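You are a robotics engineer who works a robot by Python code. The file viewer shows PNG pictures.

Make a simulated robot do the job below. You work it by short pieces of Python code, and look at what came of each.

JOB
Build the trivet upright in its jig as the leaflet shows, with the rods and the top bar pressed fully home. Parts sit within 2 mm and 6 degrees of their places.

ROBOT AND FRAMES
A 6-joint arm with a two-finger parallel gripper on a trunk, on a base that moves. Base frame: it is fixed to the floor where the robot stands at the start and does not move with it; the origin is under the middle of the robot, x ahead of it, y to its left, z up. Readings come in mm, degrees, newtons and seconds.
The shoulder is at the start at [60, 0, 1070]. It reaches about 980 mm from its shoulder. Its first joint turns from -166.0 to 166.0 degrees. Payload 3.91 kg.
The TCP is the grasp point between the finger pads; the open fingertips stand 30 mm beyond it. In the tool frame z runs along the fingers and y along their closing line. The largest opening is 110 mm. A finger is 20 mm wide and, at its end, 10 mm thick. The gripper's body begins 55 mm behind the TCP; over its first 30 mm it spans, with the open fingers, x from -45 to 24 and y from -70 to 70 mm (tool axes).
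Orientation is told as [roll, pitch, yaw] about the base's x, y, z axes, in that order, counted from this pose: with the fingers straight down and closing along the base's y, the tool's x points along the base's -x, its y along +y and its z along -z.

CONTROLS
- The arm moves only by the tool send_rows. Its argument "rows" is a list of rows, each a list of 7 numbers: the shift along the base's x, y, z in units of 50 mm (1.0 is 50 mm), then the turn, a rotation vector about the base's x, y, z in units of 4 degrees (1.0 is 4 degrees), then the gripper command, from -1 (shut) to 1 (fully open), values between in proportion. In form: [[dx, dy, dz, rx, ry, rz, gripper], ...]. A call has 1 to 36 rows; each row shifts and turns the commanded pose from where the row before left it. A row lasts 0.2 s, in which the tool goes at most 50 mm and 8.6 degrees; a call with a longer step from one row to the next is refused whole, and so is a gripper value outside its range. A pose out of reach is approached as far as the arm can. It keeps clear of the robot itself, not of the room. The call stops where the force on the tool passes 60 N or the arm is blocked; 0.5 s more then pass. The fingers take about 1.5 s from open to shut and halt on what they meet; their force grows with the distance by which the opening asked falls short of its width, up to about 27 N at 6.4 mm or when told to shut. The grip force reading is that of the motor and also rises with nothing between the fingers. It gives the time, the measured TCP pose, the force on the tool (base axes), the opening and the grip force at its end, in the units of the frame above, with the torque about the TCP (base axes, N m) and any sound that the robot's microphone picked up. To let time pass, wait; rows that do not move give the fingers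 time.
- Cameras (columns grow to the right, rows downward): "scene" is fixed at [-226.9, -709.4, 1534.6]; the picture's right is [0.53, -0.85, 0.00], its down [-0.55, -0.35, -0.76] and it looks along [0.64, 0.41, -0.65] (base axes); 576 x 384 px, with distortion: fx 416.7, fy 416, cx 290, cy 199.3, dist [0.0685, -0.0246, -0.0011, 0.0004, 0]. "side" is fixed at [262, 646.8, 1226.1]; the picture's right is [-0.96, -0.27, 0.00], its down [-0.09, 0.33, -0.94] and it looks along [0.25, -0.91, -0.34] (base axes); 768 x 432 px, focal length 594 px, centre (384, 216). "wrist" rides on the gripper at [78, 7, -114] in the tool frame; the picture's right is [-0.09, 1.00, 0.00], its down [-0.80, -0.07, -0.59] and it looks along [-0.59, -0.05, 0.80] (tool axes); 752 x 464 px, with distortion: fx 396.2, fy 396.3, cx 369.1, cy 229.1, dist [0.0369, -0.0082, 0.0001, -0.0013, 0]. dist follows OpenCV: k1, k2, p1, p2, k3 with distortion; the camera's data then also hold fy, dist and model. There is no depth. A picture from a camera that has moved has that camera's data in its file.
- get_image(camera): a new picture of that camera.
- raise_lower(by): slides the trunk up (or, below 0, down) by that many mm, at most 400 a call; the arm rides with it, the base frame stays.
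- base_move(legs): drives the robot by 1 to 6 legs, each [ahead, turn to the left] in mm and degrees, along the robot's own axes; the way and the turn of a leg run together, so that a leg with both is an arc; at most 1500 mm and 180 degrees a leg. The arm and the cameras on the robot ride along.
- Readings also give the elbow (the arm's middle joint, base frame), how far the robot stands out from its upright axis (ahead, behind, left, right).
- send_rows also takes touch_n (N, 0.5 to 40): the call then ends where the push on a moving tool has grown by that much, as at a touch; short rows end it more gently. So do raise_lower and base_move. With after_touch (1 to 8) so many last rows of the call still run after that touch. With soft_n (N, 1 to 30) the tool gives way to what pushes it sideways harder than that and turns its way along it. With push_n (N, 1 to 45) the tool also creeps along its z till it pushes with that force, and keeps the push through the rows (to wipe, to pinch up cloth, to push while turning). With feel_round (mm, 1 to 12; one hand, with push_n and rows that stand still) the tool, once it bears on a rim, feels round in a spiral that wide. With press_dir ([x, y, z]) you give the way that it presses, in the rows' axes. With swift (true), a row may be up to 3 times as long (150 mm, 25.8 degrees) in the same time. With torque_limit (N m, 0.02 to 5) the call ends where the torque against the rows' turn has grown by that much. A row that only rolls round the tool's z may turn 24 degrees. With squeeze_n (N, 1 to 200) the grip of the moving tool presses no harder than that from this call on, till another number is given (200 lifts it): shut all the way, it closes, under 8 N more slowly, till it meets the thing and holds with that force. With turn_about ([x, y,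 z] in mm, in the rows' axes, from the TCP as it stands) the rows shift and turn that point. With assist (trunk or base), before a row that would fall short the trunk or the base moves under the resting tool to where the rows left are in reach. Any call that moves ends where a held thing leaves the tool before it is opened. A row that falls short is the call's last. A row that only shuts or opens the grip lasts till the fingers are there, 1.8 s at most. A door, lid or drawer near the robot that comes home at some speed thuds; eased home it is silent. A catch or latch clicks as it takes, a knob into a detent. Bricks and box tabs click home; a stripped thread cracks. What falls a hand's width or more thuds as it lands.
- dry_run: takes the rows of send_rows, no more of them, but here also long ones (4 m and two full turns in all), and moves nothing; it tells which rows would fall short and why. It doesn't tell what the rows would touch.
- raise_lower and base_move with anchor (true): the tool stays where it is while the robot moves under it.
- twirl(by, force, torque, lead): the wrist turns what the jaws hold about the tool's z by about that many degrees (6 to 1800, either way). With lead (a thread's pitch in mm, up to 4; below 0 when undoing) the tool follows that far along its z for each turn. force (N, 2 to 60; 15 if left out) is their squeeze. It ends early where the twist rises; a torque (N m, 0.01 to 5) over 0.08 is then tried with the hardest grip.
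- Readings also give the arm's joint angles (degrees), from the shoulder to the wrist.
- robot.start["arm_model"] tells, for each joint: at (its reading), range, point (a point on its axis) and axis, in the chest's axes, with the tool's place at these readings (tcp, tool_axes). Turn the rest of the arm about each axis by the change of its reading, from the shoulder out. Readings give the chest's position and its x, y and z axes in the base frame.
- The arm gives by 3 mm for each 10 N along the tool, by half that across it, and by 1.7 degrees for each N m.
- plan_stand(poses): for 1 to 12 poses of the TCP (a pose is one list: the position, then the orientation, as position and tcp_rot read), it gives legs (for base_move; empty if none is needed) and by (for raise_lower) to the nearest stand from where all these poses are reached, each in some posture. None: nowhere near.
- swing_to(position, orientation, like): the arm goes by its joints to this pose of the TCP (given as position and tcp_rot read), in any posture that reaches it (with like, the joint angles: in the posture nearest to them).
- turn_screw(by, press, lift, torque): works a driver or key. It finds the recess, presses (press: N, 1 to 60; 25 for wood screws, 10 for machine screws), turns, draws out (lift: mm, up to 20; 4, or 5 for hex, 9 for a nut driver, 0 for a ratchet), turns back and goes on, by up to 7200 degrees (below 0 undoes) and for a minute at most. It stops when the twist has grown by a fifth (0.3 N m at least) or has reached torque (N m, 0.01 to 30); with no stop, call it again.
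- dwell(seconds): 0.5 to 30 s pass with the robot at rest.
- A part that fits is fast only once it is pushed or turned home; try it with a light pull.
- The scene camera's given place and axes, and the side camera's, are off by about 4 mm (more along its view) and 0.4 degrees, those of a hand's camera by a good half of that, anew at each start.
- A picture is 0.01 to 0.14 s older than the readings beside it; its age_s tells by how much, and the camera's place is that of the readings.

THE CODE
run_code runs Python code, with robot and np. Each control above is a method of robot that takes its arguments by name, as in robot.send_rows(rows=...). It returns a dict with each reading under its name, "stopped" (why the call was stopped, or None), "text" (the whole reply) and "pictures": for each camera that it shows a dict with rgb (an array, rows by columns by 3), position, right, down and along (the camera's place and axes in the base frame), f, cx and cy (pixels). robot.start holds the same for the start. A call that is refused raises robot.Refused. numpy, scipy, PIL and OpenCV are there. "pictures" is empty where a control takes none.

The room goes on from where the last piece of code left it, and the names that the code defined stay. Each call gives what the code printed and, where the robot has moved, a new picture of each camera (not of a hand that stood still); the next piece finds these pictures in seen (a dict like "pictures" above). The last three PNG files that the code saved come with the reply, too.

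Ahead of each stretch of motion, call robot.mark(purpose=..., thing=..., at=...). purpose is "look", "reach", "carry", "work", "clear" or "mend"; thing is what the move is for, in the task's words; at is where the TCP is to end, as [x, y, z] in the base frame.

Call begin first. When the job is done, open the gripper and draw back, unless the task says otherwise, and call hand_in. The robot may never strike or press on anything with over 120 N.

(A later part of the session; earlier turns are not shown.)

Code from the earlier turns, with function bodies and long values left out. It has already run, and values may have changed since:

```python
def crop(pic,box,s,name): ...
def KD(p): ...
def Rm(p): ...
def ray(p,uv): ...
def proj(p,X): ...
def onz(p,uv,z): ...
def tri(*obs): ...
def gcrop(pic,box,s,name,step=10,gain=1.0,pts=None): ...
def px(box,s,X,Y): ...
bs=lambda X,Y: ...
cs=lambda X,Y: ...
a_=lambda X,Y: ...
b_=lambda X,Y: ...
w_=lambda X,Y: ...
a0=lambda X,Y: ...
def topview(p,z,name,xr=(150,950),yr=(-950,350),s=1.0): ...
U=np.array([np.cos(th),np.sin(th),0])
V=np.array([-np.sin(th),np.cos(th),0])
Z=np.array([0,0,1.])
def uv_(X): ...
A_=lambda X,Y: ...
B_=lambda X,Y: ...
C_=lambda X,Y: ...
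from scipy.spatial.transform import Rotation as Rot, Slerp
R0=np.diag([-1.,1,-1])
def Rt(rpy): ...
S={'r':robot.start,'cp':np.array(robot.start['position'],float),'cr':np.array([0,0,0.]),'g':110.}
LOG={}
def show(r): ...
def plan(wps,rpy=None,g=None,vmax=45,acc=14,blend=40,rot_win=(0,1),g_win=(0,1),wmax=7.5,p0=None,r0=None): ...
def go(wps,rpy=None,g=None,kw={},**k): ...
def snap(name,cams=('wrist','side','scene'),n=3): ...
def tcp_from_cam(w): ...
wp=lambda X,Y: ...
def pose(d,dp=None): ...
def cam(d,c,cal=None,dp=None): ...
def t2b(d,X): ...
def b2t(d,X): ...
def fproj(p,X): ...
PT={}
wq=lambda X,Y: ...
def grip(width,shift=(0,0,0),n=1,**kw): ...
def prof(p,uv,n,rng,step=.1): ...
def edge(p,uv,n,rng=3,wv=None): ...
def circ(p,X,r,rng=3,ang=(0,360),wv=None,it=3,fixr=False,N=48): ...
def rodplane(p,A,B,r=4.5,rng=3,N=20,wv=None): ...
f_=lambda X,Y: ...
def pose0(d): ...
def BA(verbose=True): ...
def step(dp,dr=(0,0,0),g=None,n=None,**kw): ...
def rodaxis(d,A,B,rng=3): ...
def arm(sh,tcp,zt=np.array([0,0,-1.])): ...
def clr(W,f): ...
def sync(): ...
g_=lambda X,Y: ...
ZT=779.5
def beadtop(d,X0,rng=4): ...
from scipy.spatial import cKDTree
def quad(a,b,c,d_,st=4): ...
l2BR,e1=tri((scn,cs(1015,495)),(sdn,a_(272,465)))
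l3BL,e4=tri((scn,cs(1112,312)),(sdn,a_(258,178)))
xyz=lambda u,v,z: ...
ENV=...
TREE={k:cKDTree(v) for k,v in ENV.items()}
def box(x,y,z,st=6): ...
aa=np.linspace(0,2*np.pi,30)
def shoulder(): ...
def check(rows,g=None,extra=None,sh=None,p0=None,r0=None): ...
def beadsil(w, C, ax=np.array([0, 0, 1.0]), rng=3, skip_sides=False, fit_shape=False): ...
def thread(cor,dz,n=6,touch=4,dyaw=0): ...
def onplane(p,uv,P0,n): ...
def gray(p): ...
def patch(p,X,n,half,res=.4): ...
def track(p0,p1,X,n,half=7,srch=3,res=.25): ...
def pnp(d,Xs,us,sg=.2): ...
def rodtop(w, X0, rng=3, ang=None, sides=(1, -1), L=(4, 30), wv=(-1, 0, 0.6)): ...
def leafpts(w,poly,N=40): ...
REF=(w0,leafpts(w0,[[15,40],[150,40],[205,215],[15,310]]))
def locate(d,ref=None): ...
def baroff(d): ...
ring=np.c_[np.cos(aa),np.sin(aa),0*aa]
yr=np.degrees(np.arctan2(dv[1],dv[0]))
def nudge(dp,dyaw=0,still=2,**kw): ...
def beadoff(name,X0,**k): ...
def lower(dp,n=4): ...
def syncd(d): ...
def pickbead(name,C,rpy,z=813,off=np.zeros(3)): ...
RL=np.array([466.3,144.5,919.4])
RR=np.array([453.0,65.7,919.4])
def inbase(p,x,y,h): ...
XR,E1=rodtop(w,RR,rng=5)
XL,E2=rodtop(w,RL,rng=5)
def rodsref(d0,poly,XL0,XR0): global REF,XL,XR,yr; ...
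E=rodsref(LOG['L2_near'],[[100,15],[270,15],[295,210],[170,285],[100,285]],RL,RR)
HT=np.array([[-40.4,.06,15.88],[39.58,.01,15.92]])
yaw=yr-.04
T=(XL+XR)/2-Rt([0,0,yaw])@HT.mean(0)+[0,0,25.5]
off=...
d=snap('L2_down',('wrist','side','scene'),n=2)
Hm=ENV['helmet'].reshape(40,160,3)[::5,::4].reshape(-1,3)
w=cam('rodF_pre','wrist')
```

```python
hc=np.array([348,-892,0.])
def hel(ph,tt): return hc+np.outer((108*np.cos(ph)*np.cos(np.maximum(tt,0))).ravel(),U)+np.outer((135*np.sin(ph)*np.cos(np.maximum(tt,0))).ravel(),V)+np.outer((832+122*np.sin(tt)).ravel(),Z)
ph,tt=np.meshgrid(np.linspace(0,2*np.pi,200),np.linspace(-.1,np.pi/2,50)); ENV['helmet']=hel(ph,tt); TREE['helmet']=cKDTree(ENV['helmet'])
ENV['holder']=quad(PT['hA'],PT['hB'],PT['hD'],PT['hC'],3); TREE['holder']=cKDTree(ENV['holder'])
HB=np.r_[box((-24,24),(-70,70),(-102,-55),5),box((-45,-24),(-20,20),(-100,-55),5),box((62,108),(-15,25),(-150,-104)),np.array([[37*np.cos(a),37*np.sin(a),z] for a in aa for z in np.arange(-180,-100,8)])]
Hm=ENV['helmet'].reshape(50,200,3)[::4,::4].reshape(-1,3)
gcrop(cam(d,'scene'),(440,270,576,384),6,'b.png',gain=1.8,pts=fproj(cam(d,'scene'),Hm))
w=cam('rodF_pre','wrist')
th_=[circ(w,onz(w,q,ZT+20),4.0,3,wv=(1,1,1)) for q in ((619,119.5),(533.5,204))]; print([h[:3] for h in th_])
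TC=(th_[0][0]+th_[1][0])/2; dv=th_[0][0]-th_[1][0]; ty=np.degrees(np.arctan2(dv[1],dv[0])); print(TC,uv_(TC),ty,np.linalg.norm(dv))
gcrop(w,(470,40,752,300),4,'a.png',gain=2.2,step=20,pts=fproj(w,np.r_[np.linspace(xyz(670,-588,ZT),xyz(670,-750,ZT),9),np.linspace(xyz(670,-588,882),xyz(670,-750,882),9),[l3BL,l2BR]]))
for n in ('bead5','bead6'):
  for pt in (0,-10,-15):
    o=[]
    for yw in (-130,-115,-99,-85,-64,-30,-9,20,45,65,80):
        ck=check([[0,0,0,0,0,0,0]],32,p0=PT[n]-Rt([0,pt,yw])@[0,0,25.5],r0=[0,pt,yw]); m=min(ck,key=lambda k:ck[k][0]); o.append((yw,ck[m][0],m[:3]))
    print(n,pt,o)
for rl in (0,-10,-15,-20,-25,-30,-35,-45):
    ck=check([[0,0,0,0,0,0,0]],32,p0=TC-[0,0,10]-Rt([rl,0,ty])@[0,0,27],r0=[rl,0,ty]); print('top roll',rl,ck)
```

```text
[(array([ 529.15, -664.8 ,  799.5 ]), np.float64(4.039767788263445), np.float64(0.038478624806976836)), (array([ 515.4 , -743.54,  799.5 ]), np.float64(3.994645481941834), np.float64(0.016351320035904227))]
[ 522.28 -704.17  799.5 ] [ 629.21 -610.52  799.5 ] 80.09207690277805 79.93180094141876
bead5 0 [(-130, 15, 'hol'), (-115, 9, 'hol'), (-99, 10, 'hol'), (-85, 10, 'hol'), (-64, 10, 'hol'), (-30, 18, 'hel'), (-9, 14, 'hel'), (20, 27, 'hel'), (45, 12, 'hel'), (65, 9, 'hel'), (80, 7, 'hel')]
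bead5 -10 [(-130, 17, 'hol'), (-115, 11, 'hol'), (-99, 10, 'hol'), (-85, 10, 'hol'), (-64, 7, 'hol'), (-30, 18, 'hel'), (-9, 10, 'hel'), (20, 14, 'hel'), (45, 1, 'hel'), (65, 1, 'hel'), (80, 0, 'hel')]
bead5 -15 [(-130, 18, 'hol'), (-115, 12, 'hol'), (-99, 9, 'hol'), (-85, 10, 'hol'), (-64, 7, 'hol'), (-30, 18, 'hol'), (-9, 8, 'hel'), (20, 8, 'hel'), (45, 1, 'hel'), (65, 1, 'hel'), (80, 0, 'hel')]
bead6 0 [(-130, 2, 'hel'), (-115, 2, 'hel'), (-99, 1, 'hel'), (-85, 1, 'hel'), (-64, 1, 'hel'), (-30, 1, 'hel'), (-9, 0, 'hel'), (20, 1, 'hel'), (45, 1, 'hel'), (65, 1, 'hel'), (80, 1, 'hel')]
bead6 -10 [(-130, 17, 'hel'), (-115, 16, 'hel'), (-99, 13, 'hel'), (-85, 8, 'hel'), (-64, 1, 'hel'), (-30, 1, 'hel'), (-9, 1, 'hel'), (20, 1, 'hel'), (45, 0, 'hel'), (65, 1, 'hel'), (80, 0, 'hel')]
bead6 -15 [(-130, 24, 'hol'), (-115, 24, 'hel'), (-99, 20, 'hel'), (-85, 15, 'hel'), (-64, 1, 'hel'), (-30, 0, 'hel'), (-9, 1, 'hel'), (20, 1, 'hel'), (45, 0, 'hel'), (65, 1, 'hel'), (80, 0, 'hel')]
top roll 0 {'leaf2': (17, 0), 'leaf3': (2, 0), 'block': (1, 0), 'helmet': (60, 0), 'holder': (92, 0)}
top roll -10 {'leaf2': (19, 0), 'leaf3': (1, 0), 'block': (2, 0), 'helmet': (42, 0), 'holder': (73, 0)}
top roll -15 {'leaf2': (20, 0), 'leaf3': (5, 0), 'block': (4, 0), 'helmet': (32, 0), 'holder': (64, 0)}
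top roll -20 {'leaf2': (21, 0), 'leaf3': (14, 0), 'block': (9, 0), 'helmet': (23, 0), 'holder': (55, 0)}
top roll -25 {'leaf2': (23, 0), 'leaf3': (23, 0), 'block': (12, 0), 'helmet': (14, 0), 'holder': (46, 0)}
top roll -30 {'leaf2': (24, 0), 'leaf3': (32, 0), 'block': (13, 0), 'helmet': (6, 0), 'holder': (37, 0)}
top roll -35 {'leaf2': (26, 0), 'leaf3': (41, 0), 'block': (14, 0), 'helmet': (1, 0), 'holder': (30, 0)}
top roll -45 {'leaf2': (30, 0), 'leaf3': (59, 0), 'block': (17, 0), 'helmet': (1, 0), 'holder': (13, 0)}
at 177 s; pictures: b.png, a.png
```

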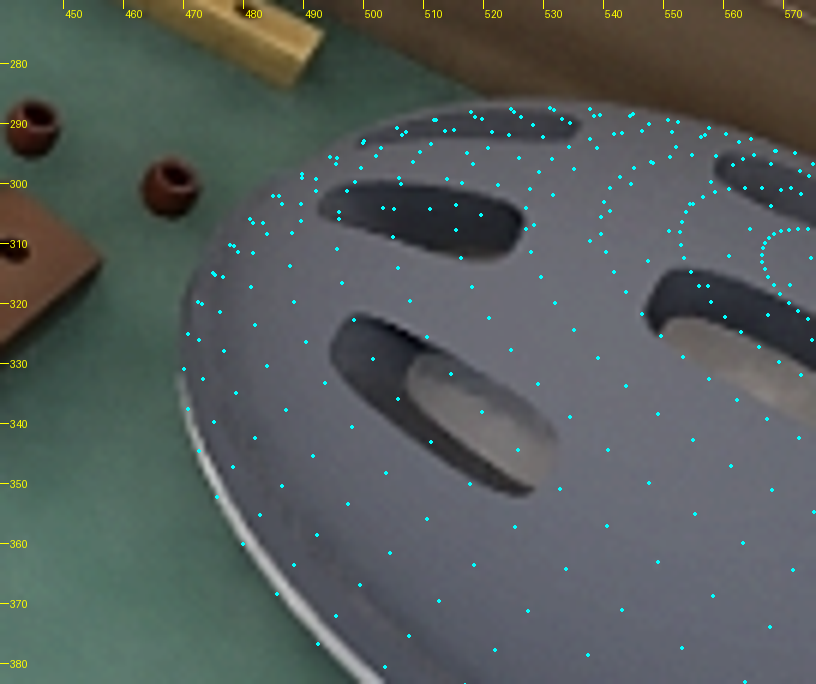

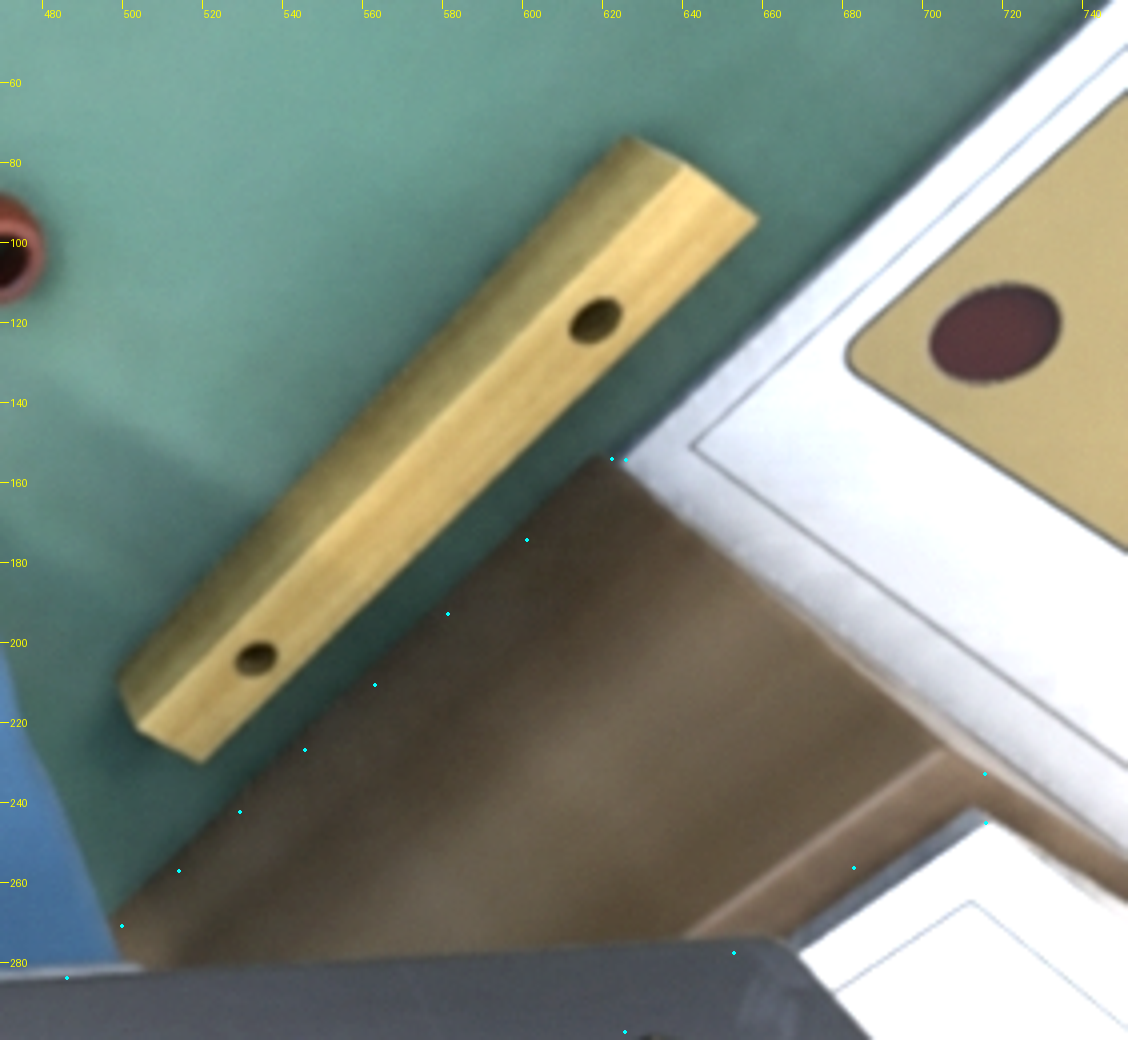

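```python
ENV['block']=np.r_[quad(xyz(667,-588,ZT),xyz(667,-1010,ZT),xyz(667,-1010,880),xyz(667,-588,880),3),quad(xyz(667,-588,ZT),xyz(800,-588,ZT),xyz(800,-588,880),xyz(667,-588,880),3),quad(xyz(667,-588,880),xyz(800,-588,880),xyz(800,-700,880),xyz(667,-700,880),3)]; TREE['block']=cKDTree(ENV['block'])
for pt in (15,22,28):
    o=[]
    for yw in (45,55,65,80):
        ck=check([[0,0,0,0,0,0,0]],32,p0=PT['bead6']-Rt([0,pt,yw])@[-4,0,25.5],r0=[0,pt,yw]); m=min(ck,key=lambda k:ck[k][0]); o.append((yw,ck[m][0],m[:3]))
    print('bead6',pt,o)
def rpy_of(R): return Rot.from_matrix(R@R0.T).as_euler('xyz',degrees=True)
for pt in (25,30,35,40):
  for sd_ in (0,4,8):
    o=[]
    for ov in (0,8,16,24):
        R=Rt([0,pt,ty])@Rot.from_euler('x',sd_,degrees=True).as_matrix()
        ck=check([[0,0,0,0,0,0,0]],30,p0=TC-[0,0,7]+ov*V-R@[-2,0,22],r0=rpy_of(R)); o.append((ov,ck['leaf2'][0],ck['block'][0],ck['leaf3'][0]))
    print('top',pt,sd_,o,uv_(-R[:,2]))
robot.mark(purpose='clear',thing='second long bar',at=list(S['cp']+[0,0,100]))
r=grip(32)
B=PT['bead5']; wps=[S['cp']+[0,0,115],xyz(505,-60,1005),[B[0],B[1]+15,975],[B[0],B[1],850]]; k=dict(blend=[45,100,70],rot_win=(.2,.8))
rows,*_=plan(wps,[0,0,18],**k); ck=check(rows); t=robot.dry_run(rows=rows)['text']; print(ck,t)
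assert 'every' in t
robot.mark(purpose='reach',thing='fifth bead',at=[B[0],B[1],813])
go(wps,[0,0,18],**k)
d=snap('b5_pre'); print(pose0(d)); w=cam(d,'wrist')
C,E=beadsil(w,np.r_[B[:2],ZT+8],rng=5)
gcrop(w,(310,90,440,220),5,'a.png',gain=2,pts=E[::2])
gcrop(d['side'],(280,270,410,432),5,'b.png',gain=2)
```

```text
bead6 15 [(45, 20, 'hel'), (55, 21, 'hel'), (65, 20, 'hel'), (80, 19, 'hel')]
bead6 22 [(45, 23, 'hol'), (55, 23, 'hol'), (65, 24, 'hol'), (80, 23, 'hol')]
bead6 28 [(45, 22, 'blo'), (55, 23, 'hol'), (65, 24, 'hol'), (80, 22, 'hol')]
top 25 0 [(0, 8, 0, 1), (8, 8, 1, 4), (16, 8, 2, 10), (24, 8, 9, 18)] [0.   0.42 0.91]
top 25 4 [(0, 15, 0, 2), (8, 15, 0, 3), (16, 11, 3, 10), (24, 10, 8, 18)] [-0.07  0.42  0.9 ]
top 25 8 [(0, 21, 1, 1), (8, 15, 1, 3), (16, 11, 5, 11), (24, 10, 8, 19)] [-0.13  0.42  0.9 ]
top 30 0 [(0, 5, 0, 4), (8, 5, 1, 11), (16, 5, 9, 17), (24, 5, 9, 24)] [0.01 0.5  0.87]
top 30 4 [(0, 12, 1, 4), (8, 12, 3, 11), (16, 11, 8, 18), (24, 10, 8, 25)] [-0.06  0.5   0.86]
top 30 8 [(0, 19, 0, 4), (8, 15, 4, 11), (16, 11, 8, 18), (24, 10, 8, 26)] [-0.13  0.5   0.86]
top 35 0 [(0, 3, 1, 11), (8, 3, 8, 18), (16, 3, 9, 24), (24, 3, 9, 31)] [0.01 0.57 0.82]
top 35 4 [(0, 9, 2, 11), (8, 9, 8, 18), (16, 9, 8, 25), (24, 9, 8, 32)] [-0.06  0.57  0.82]
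top 35 8 [(0, 16, 4, 11), (8, 15, 8, 18), (16, 11, 8, 26), (24, 10, 8, 34)] [-0.13  0.57  0.81]
top 40 0 [(0, 2, 6, 18), (8, 2, 9, 24), (16, 2, 9, 31), (24, 2, 9, 39)] [0.01 0.64 0.77]
top 40 4 [(0, 7, 8, 18), (8, 7, 8, 25), (16, 7, 8, 32), (24, 7, 8, 40)] [-0.06  0.64  0.76]
top 40 8 [(0, 13, 8, 19), (8, 13, 8, 26), (16, 11, 8, 34), (24, 10, 8, 42)] [-0.13  0.64  0.76]
t 178.1 pos [459.1, 103.0, 898.4] rot [0.1, -0.1, 80.7] F [-0.2, 0.3, -0.1] T [0.0, -0.01, 0.01] grip 32.1 0.1 stop None q [-39.7, 20.4, 0.0, 137.2, 0.4, 22.5, -50.6] chest [97.3, -63.9, 1071.2]
{'rods': (32, 0), 'leaf1': (78, 10), 'wedge': (96, 9), 'helmet': (39, 24), 'holder': (33, 24), 'block': (80, 24), 'leaf3': (91, 24)} every row is in reach
t 183.6 pos [433.4, -693.1, 849.1] rot [-0.2, 0.0, 18.0] F [0.1, -0.2, -0.5] T [-0.03, -0.01, 0.01] grip 32.1 0.2 stop None q [56.4, 58.4, 0.0, 68.9, -0.2, 52.6, -83.6] chest [97.4, -64.1, 1071.2]
  err [ 2.32 -0.67 -0.9 ] rows 25
(array([ 434.34, -692.99,  848.7 ]), array([-0.16,  0.05, 17.95]))
 sil [ 430.46 -692.38    7.44    8.72] 0.18441079835481133
at 184 s; pictures: scene, wrist, side, a.png, b.png
```

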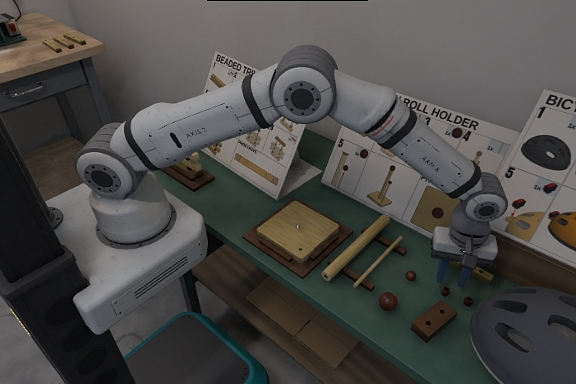

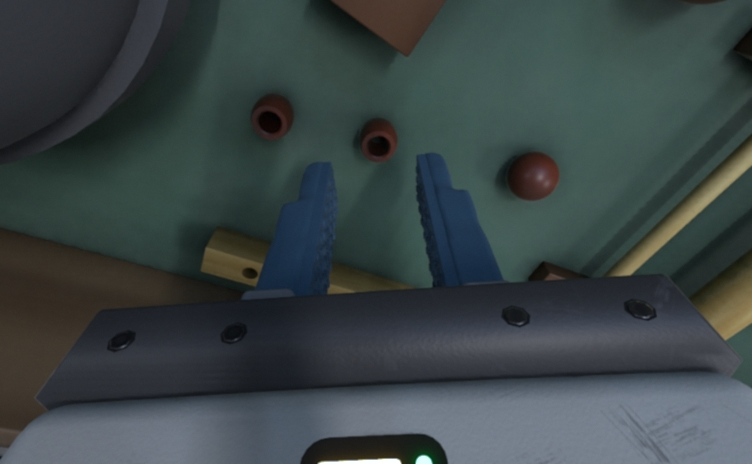

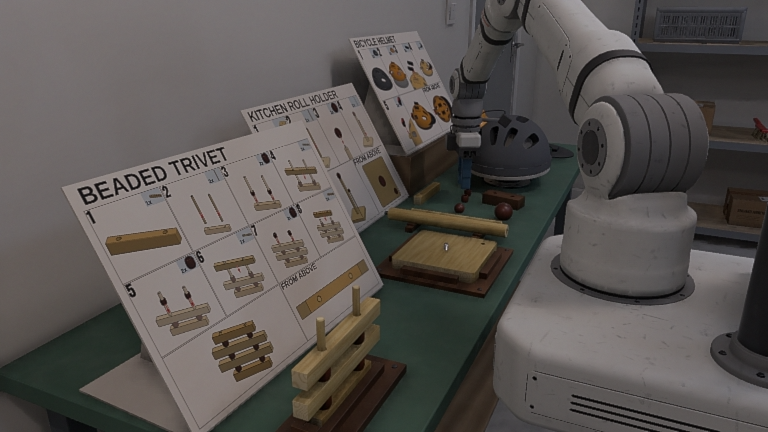

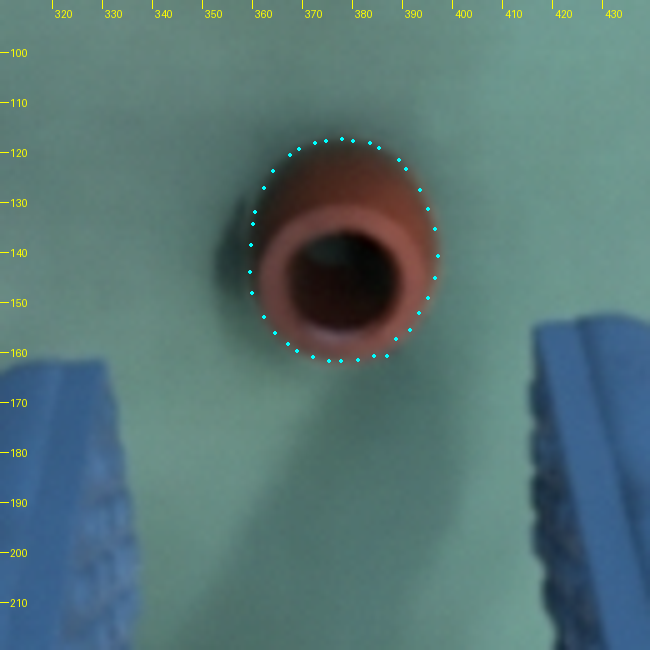

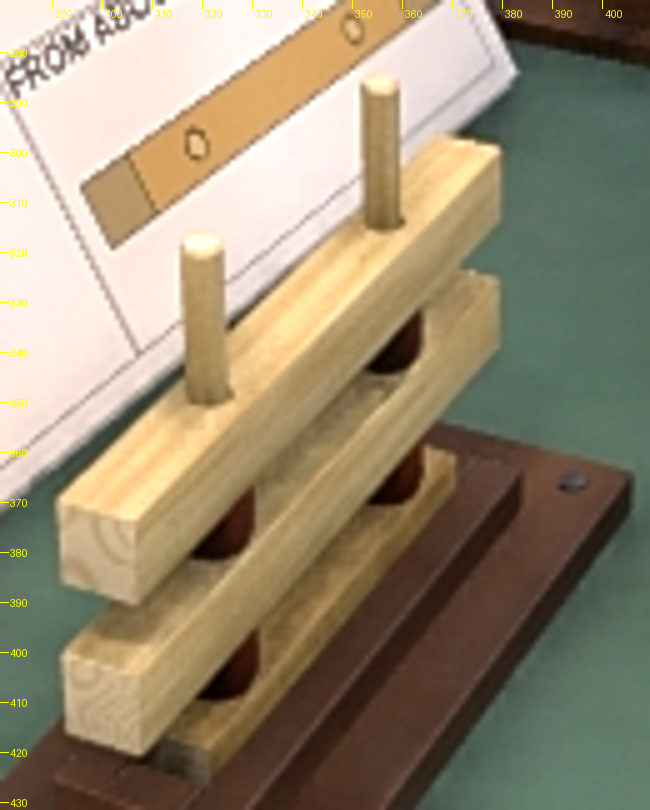

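```python
PT['bead6']=beadsil(w,PT['bead6'],rng=4)[0]
BT=pickbead('b5',C,[0,0,18],z=813.5)
RL=np.array([465.7,143.3,919.4]); RR=np.array([452.8,64.4,919.4])
T=RR+[0,0,32]-Rt([0,0,18])@BT
wps=[S['cp']+[3,10,150],xyz(505,-80,1000),T+[0,0,30],T]; k=dict(blend=[70,100,25],acc=11)
rows,*_=plan(wps,**k); ck=check(rows,17); t=robot.dry_run(rows=rows)['text']; print(ck,t); assert min(v[0] for v in ck.values())>15 and 'every' in t
robot.mark(purpose='carry',thing='fifth bead',at=[T[0],T[1],918])
go(wps,[0,0,18],**k)
d,w=beadoff('b5_over',RR); syncd(d)
XR,E1=rodtop(w,RR,rng=4,L=(3,14)); XL,E2=rodtop(w,RL,rng=4,L=(3,14)); print(np.linalg.norm(XL-XR))
C2,E=beadsil(w,t2b(d,BT),skip_sides=True,rng=3); print(b2t(d,C2),'off',XR-C2)
gcrop(w,(320,100,580,250),5,'b.png',gain=1.6,pts=np.r_[E1,E2,E])
```

```text
sil [ 430.59 -740.5     7.66    8.89] 0.18148663995821526
t 184.9 pos [427.9, -692.5, 813.2] rot [-0.2, 0.0, 18.0] F [0.2, -0.4, 0.2] T [-0.01, 0.04, -0.01] grip 32.1 0.0 stop None q [56.9, 61.3, 0.0, 69.1, -0.2, 49.5, -84.1] chest [97.4, -64.1, 1071.2]
  err [-2.56 -0.12 -0.3 ] rows 5
t 185.6 pos [428.1, -692.7, 814.6] rot [-0.2, 0.0, 18.0] F [0.3, 0.5, -0.3] T [0.0, 0.01, 0.02] grip 16.1 27.2 stop None q [56.9, 61.1, 0.0, 69.4, -0.2, 49.5, -84.1] chest [97.4, -64.0, 1071.2]
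(array([ 428.11, -692.92,  814.92]), array([-0.18,  0.03, 17.99]))
 sil [ 430.79 -692.15    7.33    8.78] 0.11649598128013534
bead in tool [-2.8  -0.01 27.42]
{'leaf3': (90, 0), 'block': (79, 0), 'helmet': (24, 0), 'holder': (25, 0), 'leaf1': (90, 15), 'rods': (32, 23)} every row is in reach
t 190.9 pos [448.1, 63.5, 979.8] rot [0.2, -0.2, 17.9] F [0.7, -0.5, -0.3] T [0.03, 0.02, 0.03] grip 16.1 26.4 stop None q [-34.5, 5.7, 0.0, 138.9, 0.3, 35.1, 7.0] chest [97.2, -63.9, 1071.2]
  err [-2.03 -0.04  0.98] rows 24
(array([448.99,  62.9 , 979.6 ]), array([ 0.2 , -0.22, 17.96]))
 rodtop [453.61  63.94 919.4 ] 4.48 0.21
 rodtop [466.69 142.76 919.4 ] 4.43 0.08
79.90134506764386
 sil [451.7   63.97   7.35   8.8 ] 0.09211943641996248
[-2.81  0.09 27.42] off [  1.91  -0.03 -32.8 ]
at 191 s; pictures: scene, wrist, side, a.png, b.png
```

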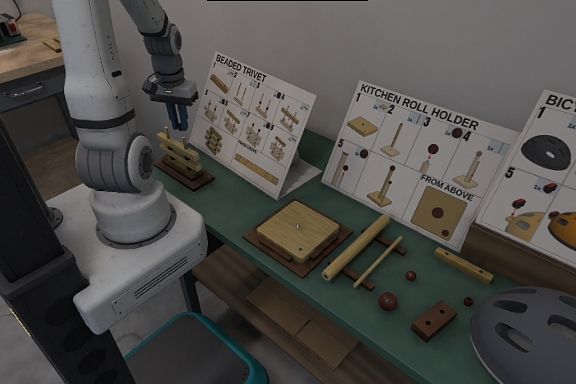

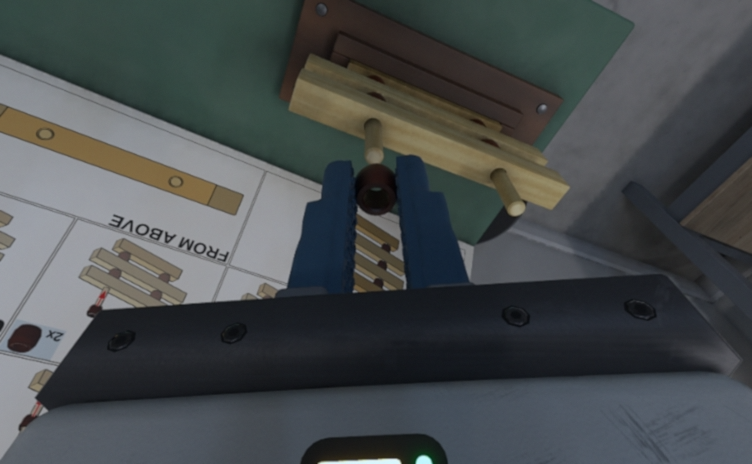

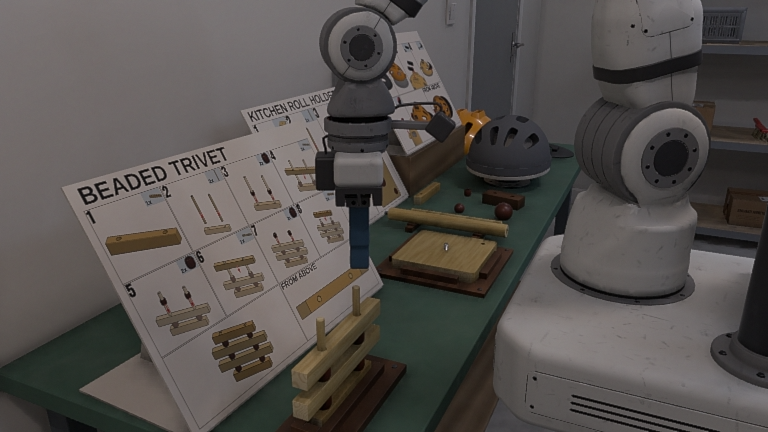

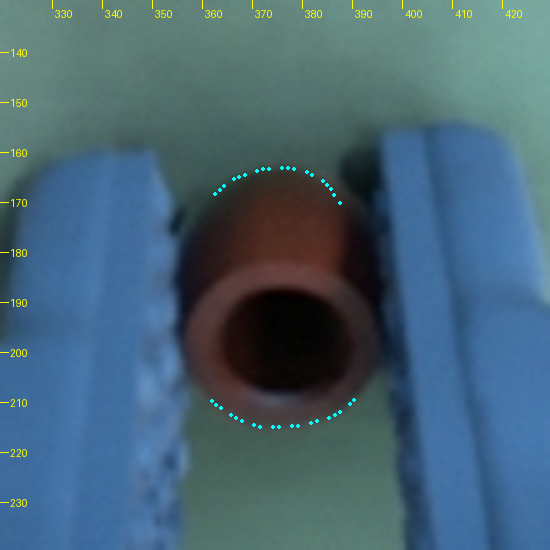

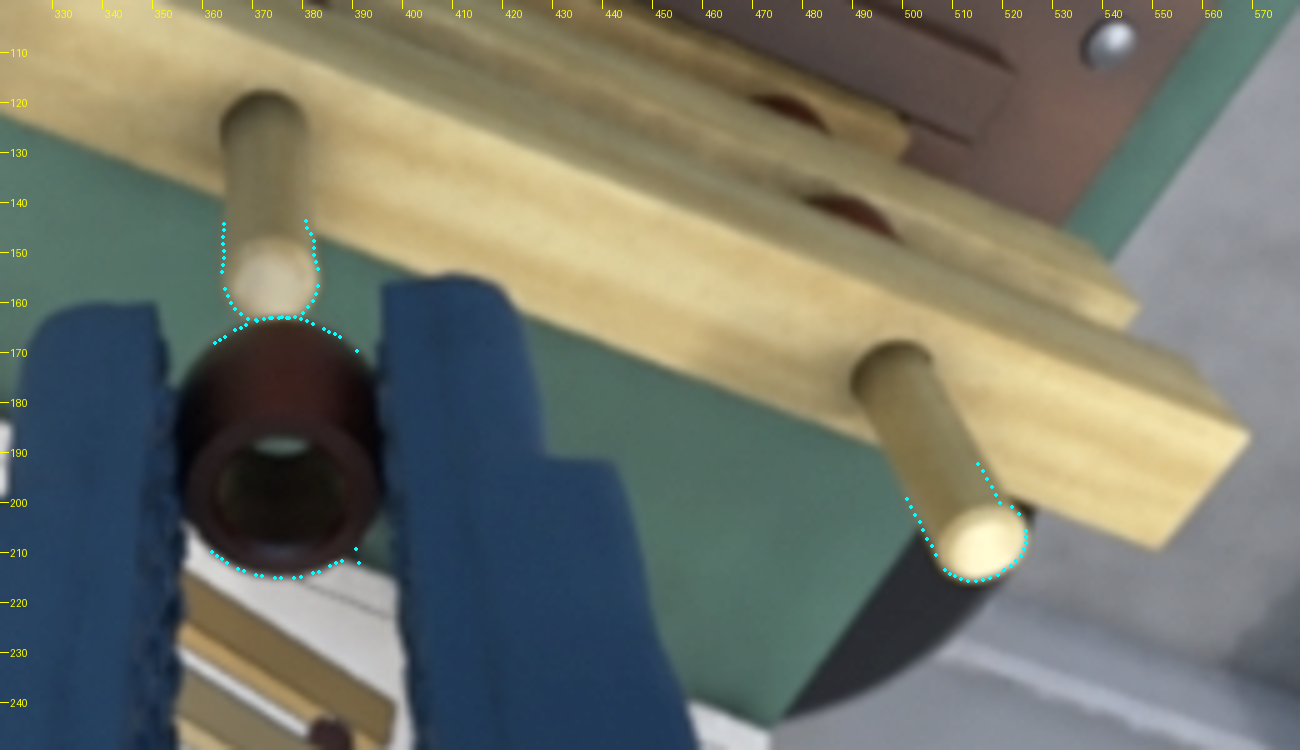

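```python
BT=b2t(d,C2); off=XR-C2
lower(np.array([off[0]*.65,off[1],-21.5]))
d,w=beadoff('b5_low',RR)
XL2,E2=rodtop(w,XL,rng=4,L=(3,14)); off=XR+(XL2-XL)-t2b(d,BT); print('off',off)
if np.abs(off[:2]).max()<1.8:
    r=thread(off[:2]*.75,12,n=5)
    d=snap('b5_on',('wrist','side'),n=2); gcrop(d['wrist'],(320,110,430,230),6,'a.png',gain=2); print(pose0(d))
    XL2,E2=rodtop(cam(d,'wrist'),XL,rng=4,L=(3,14)); off=XR+(XL2-XL)-t2b(d,BT); print('off',off)
```

```text
t 192.1 pos [450.4, 65.7, 956.5] rot [0.2, -0.1, 17.9] F [0.6, 0.2, -1.0] T [0.0, -0.01, 0.0] grip 16.1 27.0 stop None q [-34.6, 9.1, 0.0, 139.8, 0.3, 31.0, 7.1] chest [97.5, -63.8, 1071.2]
(array([450.38,  65.2 , 956.8 ]), array([ 0.15, -0.13, 17.94]))
 rodtop [466.38 143.59 919.4 ] 4.45 0.16
off [ 0.24 -1.48 -9.99]
t 193.5 pos [451.0, 64.1, 943.3] rot [0.2, -0.2, 17.9] F [-0.2, 0.4, -0.1] T [-0.02, 0.0, 0.02] grip 16.1 26.9 stop None q [-34.4, 11.1, 0.0, 140.4, 0.3, 28.3, 6.9] chest [97.4, -63.8, 1071.2]
(array([450.93,  63.71, 943.63]), array([ 0.17, -0.2 , 17.95]))
 rodtop [466.72 143.91 919.4 ] 4.29 0.15
off [-0.    0.32  3.17]
at 194 s; pictures: scene, wrist, side, a.png
```

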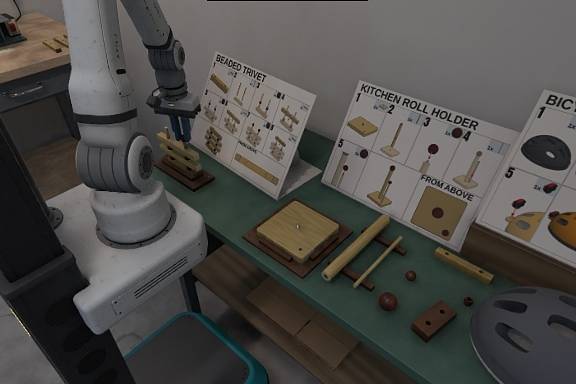

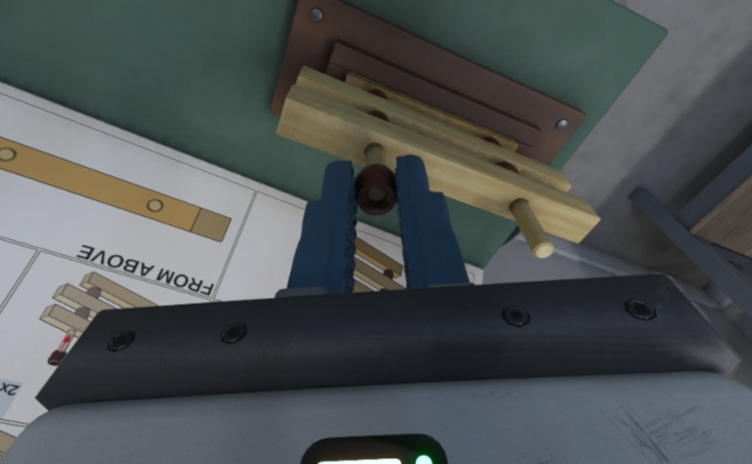

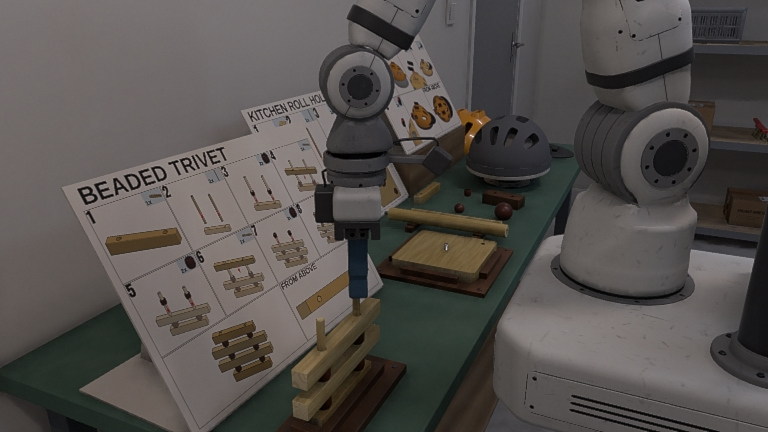

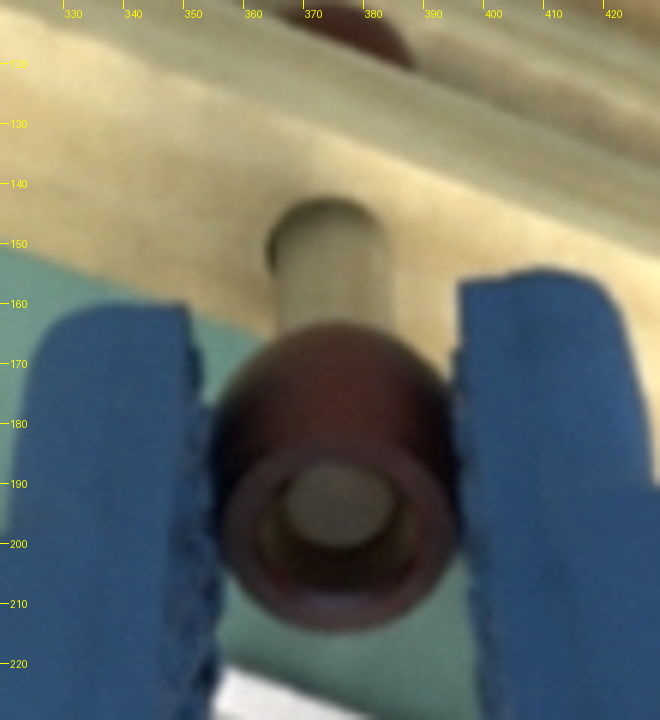

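```python
syncd(d)
go([S['cp']+[0,.2,-23]],acc=6)
robot.mark(purpose='clear',thing='fifth bead',at=list(S['cp']+[0,0,70]))
r=grip(32)
rp=[0,24,65]; Rb=Rt(rp); Tg=PT['bead6']-Rb@[-4,0,26.3]; Th=Tg-36*Rb[:,2]
wps=[S['cp']+[0,0,90],xyz(515,-70,1005),Th-120*Rb[:,2],Th]; k=dict(blend=[40,100,70],rot_win=(.3,.82))
rows,*_=plan(wps,rp,**k); ck=check(rows); t=robot.dry_run(rows=rows)['text']; print(ck,t)
assert 'every' in t and min(v[0] for v in ck.values())>12
robot.mark(purpose='reach',thing='sixth bead',at=list(Tg))
go(wps,rp,**k)
d=snap('b6_pre'); print(pose0(d)); w=cam(d,'wrist')
C,E=beadsil(w,PT['bead6'],rng=5)
gcrop(w,(310,90,440,220),5,'a.png',gain=2,pts=E[::2])
gcrop(d['side'],(280,270,410,432),5,'b.png',gain=2)
```

```text
t 194.7 pos [450.4, 65.4, 921.4] rot [0.2, -0.2, 17.9] F [-0.1, -0.2, 0.0] T [0.01, 0.0, 0.01] grip 16.1 27.5 stop None q [-34.4, 14.6, 0.0, 141.1, 0.4, 24.2, 6.8] chest [97.2, -63.9, 1071.2]
  err [-0.53  1.49  0.77] rows 4
t 195.5 pos [450.6, 65.5, 921.1] rot [0.2, -0.1, 17.9] F [0.2, 0.2, -0.2] T [0.03, -0.02, -0.02] grip 31.8 0.1 stop None q [-34.4, 14.6, 0.0, 141.0, 0.3, 24.2, 6.8] chest [97.3, -63.9, 1071.2]
{'rods': (16, 1), 'leaf1': (77, 9), 'block': (38, 23), 'leaf3': (49, 23), 'helmet': (39, 23), 'holder': (28, 23), 'leaf2': (90, 23)} every row is in reach
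t 200.7 pos [438.3, -721.4, 846.6] rot [0.2, 24.3, 64.7] F [-0.5, -0.6, -0.6] T [-0.05, 0.01, 0.0] grip 31.8 0.1 stop None q [51.6, 56.9, 0.0, 75.6, -33.2, 37.7, -100.8] chest [97.3, -64.0, 1071.2]
  err [-1.45 -0.56  0.56] rows 24
(array([ 438.46, -721.39,  846.62]), array([ 0.15, 24.25, 64.71]))
 sil [ 430.53 -739.82    7.37    8.85] 0.12257463985446651
at 201 s; pictures: scene, wrist, side, a.png, b.png
```

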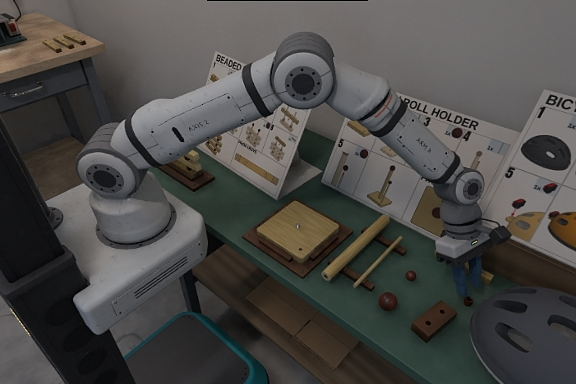

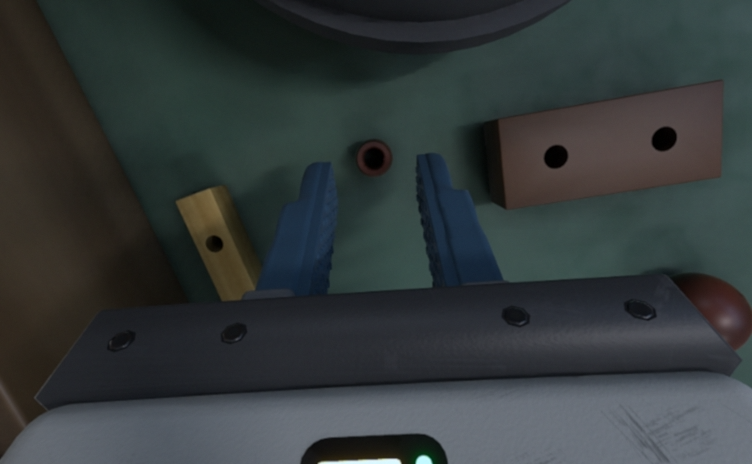

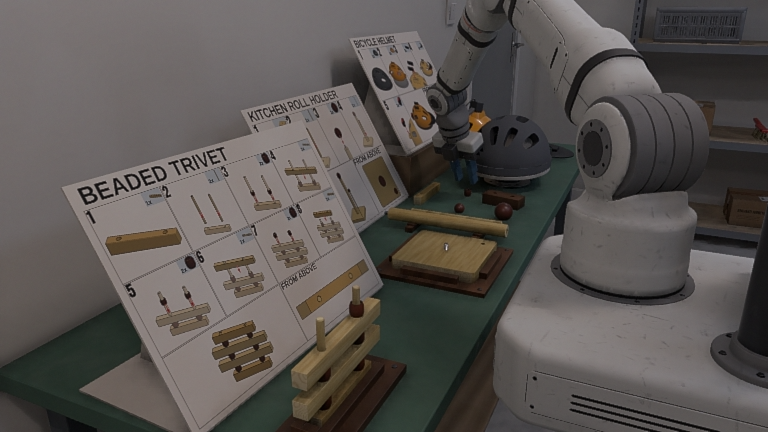

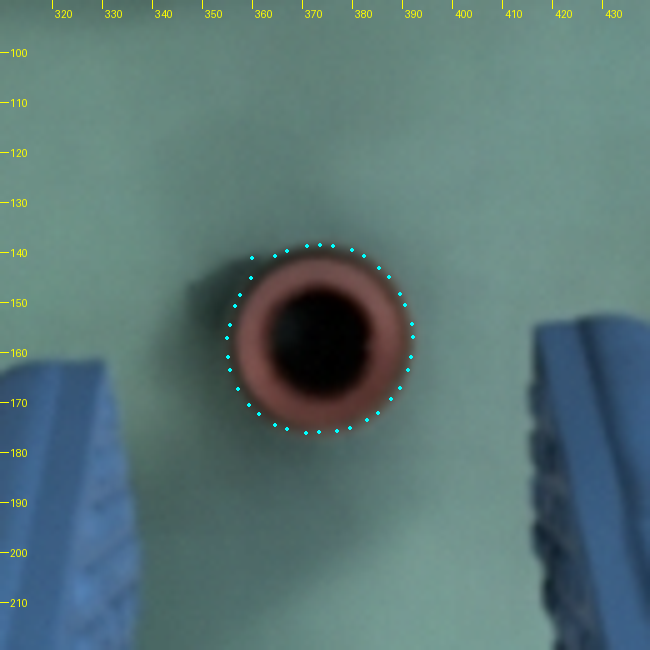

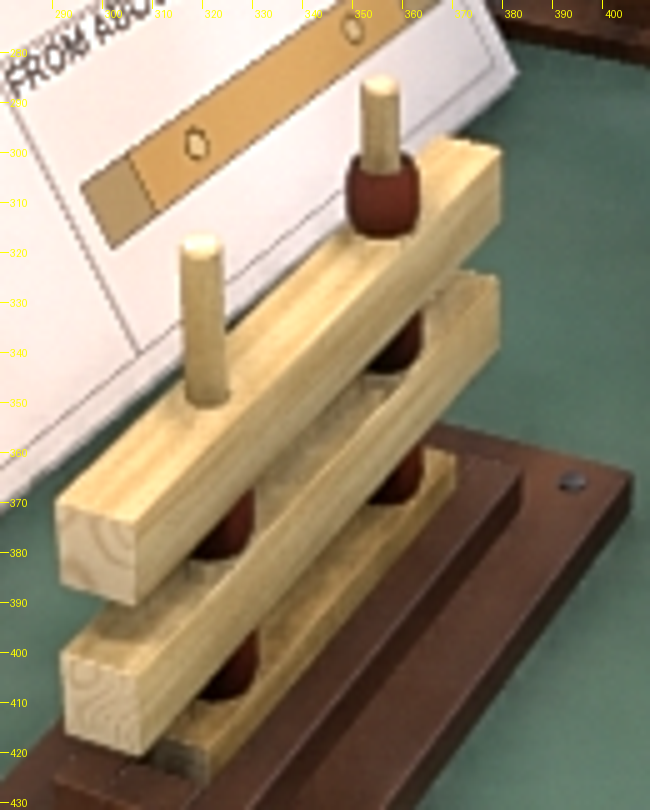

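```python
p,r_=pose0(d); S['cp']=(S['cp']+p)/2; S['cr']=r_.copy()
Tg=C-Rb@[-4,0,26.5]
r=go([Tg],rp,acc=7,kw=dict(touch_n=5))
r=grip(0)
d=snap('b6_grip',('wrist',)); print(pose0(d)); w=cam(d,'wrist'); syncd(d)
c=b2t(d,C); c[1]=0
Xb,rr,e,E=circ(w,t2b(d,c)*[1,1,0]+[0,0,ZT+15.3],4.9,4,wv=(1,.3,.3)); BT=b2t(d,Xb-[0,0,7.3]); print(BT,rr,e)
gcrop(w,(320,130,430,240),5,'a.png',gain=2.2,pts=E[::2])
assert 14<r['grip_width']<19
RL=np.array([466.2,143.3,919.4]); RR=np.array([453.2,64.4,919.4])
T=RL+[0,0,15]-Rb@BT
wps=[S['cp']-165*Rb[:,2],xyz(510,-80,1000),T+[0,0,45],T]; k=dict(blend=[70,100,35],acc=10)
rows,*_=plan(wps,rp,**k); ck=check(rows,17); t=robot.dry_run(rows=rows)['text']; print(ck,t); assert min(v[0] for v in ck.values())>10 and 'every' in t
robot.mark(purpose='carry',thing='sixth bead',at=[T[0],T[1],918])
go(wps,rp,**k)
d,w=beadoff('b6_over',RR)
XR,E1=rodtop(w,RR,rng=5,L=(3,14)); print('off by the other rod',XR+(RL-RR)-t2b(d,BT),'err',pose(d)[0]-S['cp'])
gcrop(w,(340,155,410,225),10,'b.png',gain=2,pts=fproj(w,XR+(RL-RR)+4.5*ring-[0,0,1]))
```

```text
t 202.7 pos [431.8, -733.7, 814.5] rot [-0.1, 23.8, 65.1] F [-0.2, 0.6, 0.3] T [0.01, -0.01, 0.02] grip 31.8 0.2 stop None q [52.7, 61.0, 0.0, 72.7, -33.1, 36.0, -101.8] chest [97.4, -64.0, 1071.2]
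  err [-1.74 -0.34  1.16] rows 5
t 203.5 pos [431.9, -733.8, 814.3] rot [0.0, 23.8, 65.2] F [-0.7, 0.5, 0.7] T [-0.02, 0.0, -0.01] grip 16.7 26.8 stop None q [52.7, 61.1, 0.0, 72.7, -33.1, 36.0, -101.8] chest [97.4, -64.0, 1071.2]
(array([ 432.55, -734.24,  814.47]), array([-0.06, 23.79, 65.17]))
[-4.85  0.02 27.34] 5.314498541696263 0.06782261357074226
{'leaf2': (86, 0), 'leaf3': (50, 0), 'block': (39, 0), 'helmet': (34, 1), 'holder': (30, 0), 'leaf1': (60, 15), 'wedge': (78, 16), 'rods': (15, 26)} every row is in reach
t 209.3 pos [467.6, 148.4, 960.1] rot [-0.2, 24.1, 65.1] F [0.2, 0.4, 0.0] T [0.0, 0.03, -0.04] grip 16.7 26.8 stop None q [-50.1, 24.6, 0.0, 117.8, -11.3, 60.2, -16.8] chest [97.4, -63.8, 1071.2]
  err [-1.45 -0.95 -1.25] rows 27
(array([468.11, 148.18, 960.75]), array([-0.15, 24.11, 65.15]))
 rodtop [454.04  65.57 919.4 ] 4.86 0.63
off by the other rod [  1.72   2.42 -14.42] err [-0.94 -1.17 -0.6 ]
at 209 s; pictures: scene, wrist, side, a.png, b.png
```

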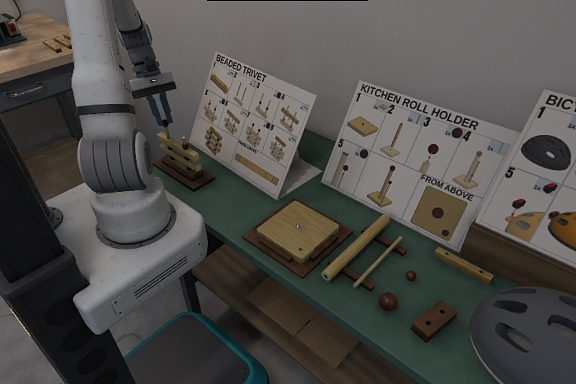

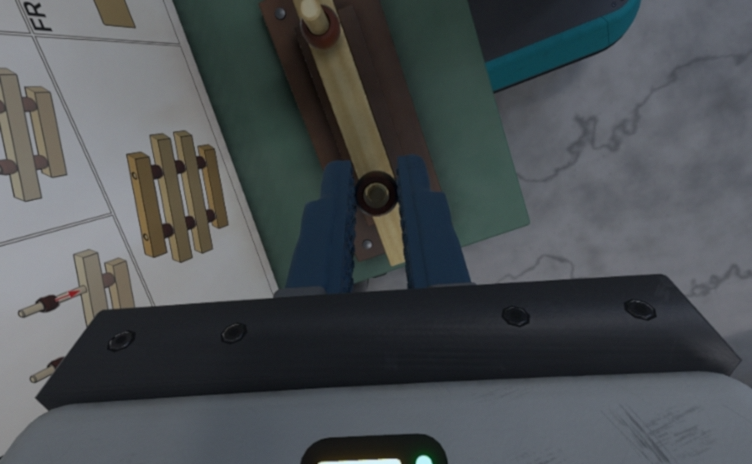

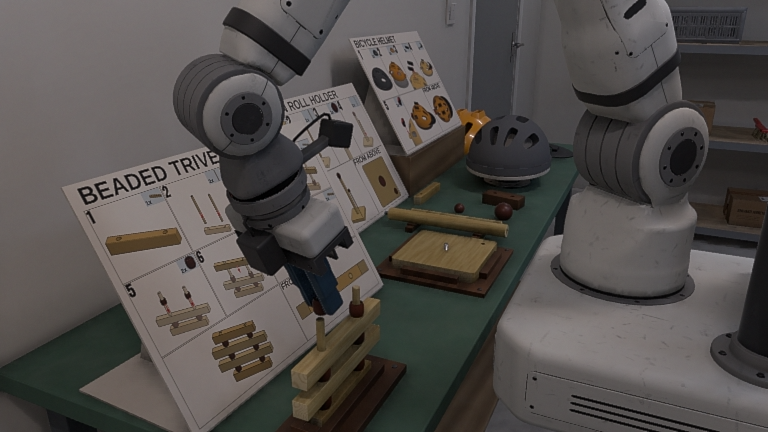

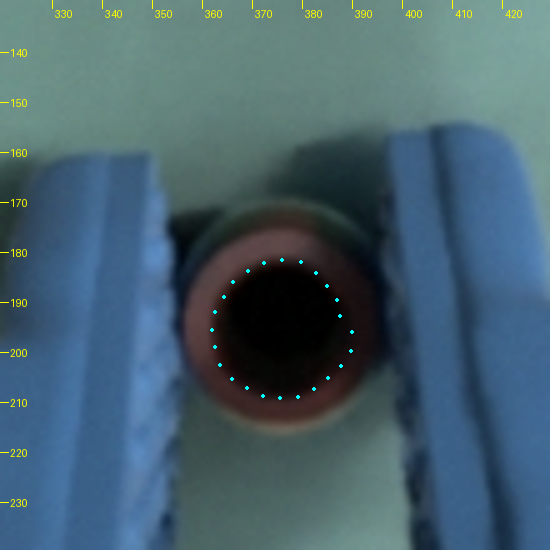

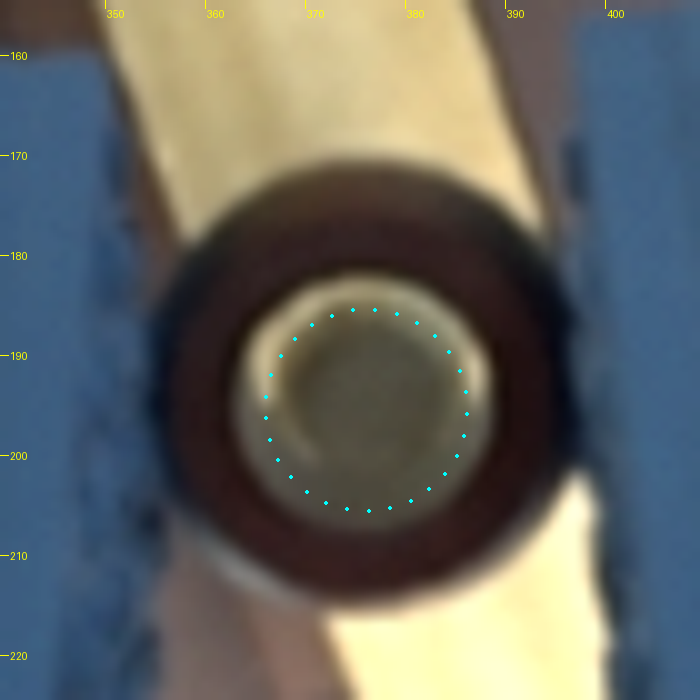

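```python
XL=onz(w,(375.8,194.6),919.4); off=XL-t2b(d,BT); print(XL,off)
REF=(w,leafpts(w,[[15,15],[165,15],[265,285],[15,300]],50))
nudge([off[0]*.75,off[1]*.75,-3.5],0,still=1)
d=snap('b6_low',('wrist','side'),n=3); locate(d); off=XL-t2b(d,BT); print('off',off); w=cam(d,'wrist')
gcrop(w,(340,155,410,225),8,'b.png',gain=2.5,pts=fproj(w,XL+4.5*ring-[0,0,1]))
if np.linalg.norm(off[:2])<1.6:
    r=thread(off[:2]*.75,12,n=5)
    d=snap('b6_on',('wrist','side'),n=2); locate(d); off=XL-t2b(d,BT); print('off',off); gcrop(d['wrist'],(340,155,410,225),8,'a.png',gain=2.5)
```

```text
[466.87 143.91 919.4 ] [  1.55   1.87 -14.42]
t 210.1 pos [469.4, 150.8, 957.4] rot [-0.2, 24.1, 65.1] F [0.4, -0.4, -0.1] T [-0.03, 0.0, -0.04] grip 16.7 27.3 stop None q [-50.2, 25.2, 0.0, 117.4, -11.3, 60.0, -16.7] chest [97.4, -63.8, 1071.2]
 pnp [ 0.42 -0.14  0.24  0.02 -0.04  0.02] sd [0.2  0.18 0.15 0.04 0.07 0.04] res 0.028314136309930404 39
off [ -0.06  -0.6  -11.71]
t 211.4 pos [470.0, 151.0, 954.9] rot [-0.1, 24.1, 65.1] F [-0.5, 0.0, 0.7] T [-0.02, 0.0, -0.02] grip 16.7 27.0 stop stopped in row 4: the force on the tool changed by as much as was asked; the commanded pose now lies on the row's line, as far along as the tool got q [-50.2, 25.8, 0.0, 117.2, -11.3, 59.6, -16.6] chest [97.2, -63.9, 1071.2]
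 pnp [-0.49  0.24 -0.98  0.    0.01  0.03] sd [0.19 0.18 0.15 0.04 0.07 0.05] res 0.025005927113852522 39
off [-1.27 -1.56 -7.93]
at 211 s; pictures: scene, wrist, side, b.png, a.png
```

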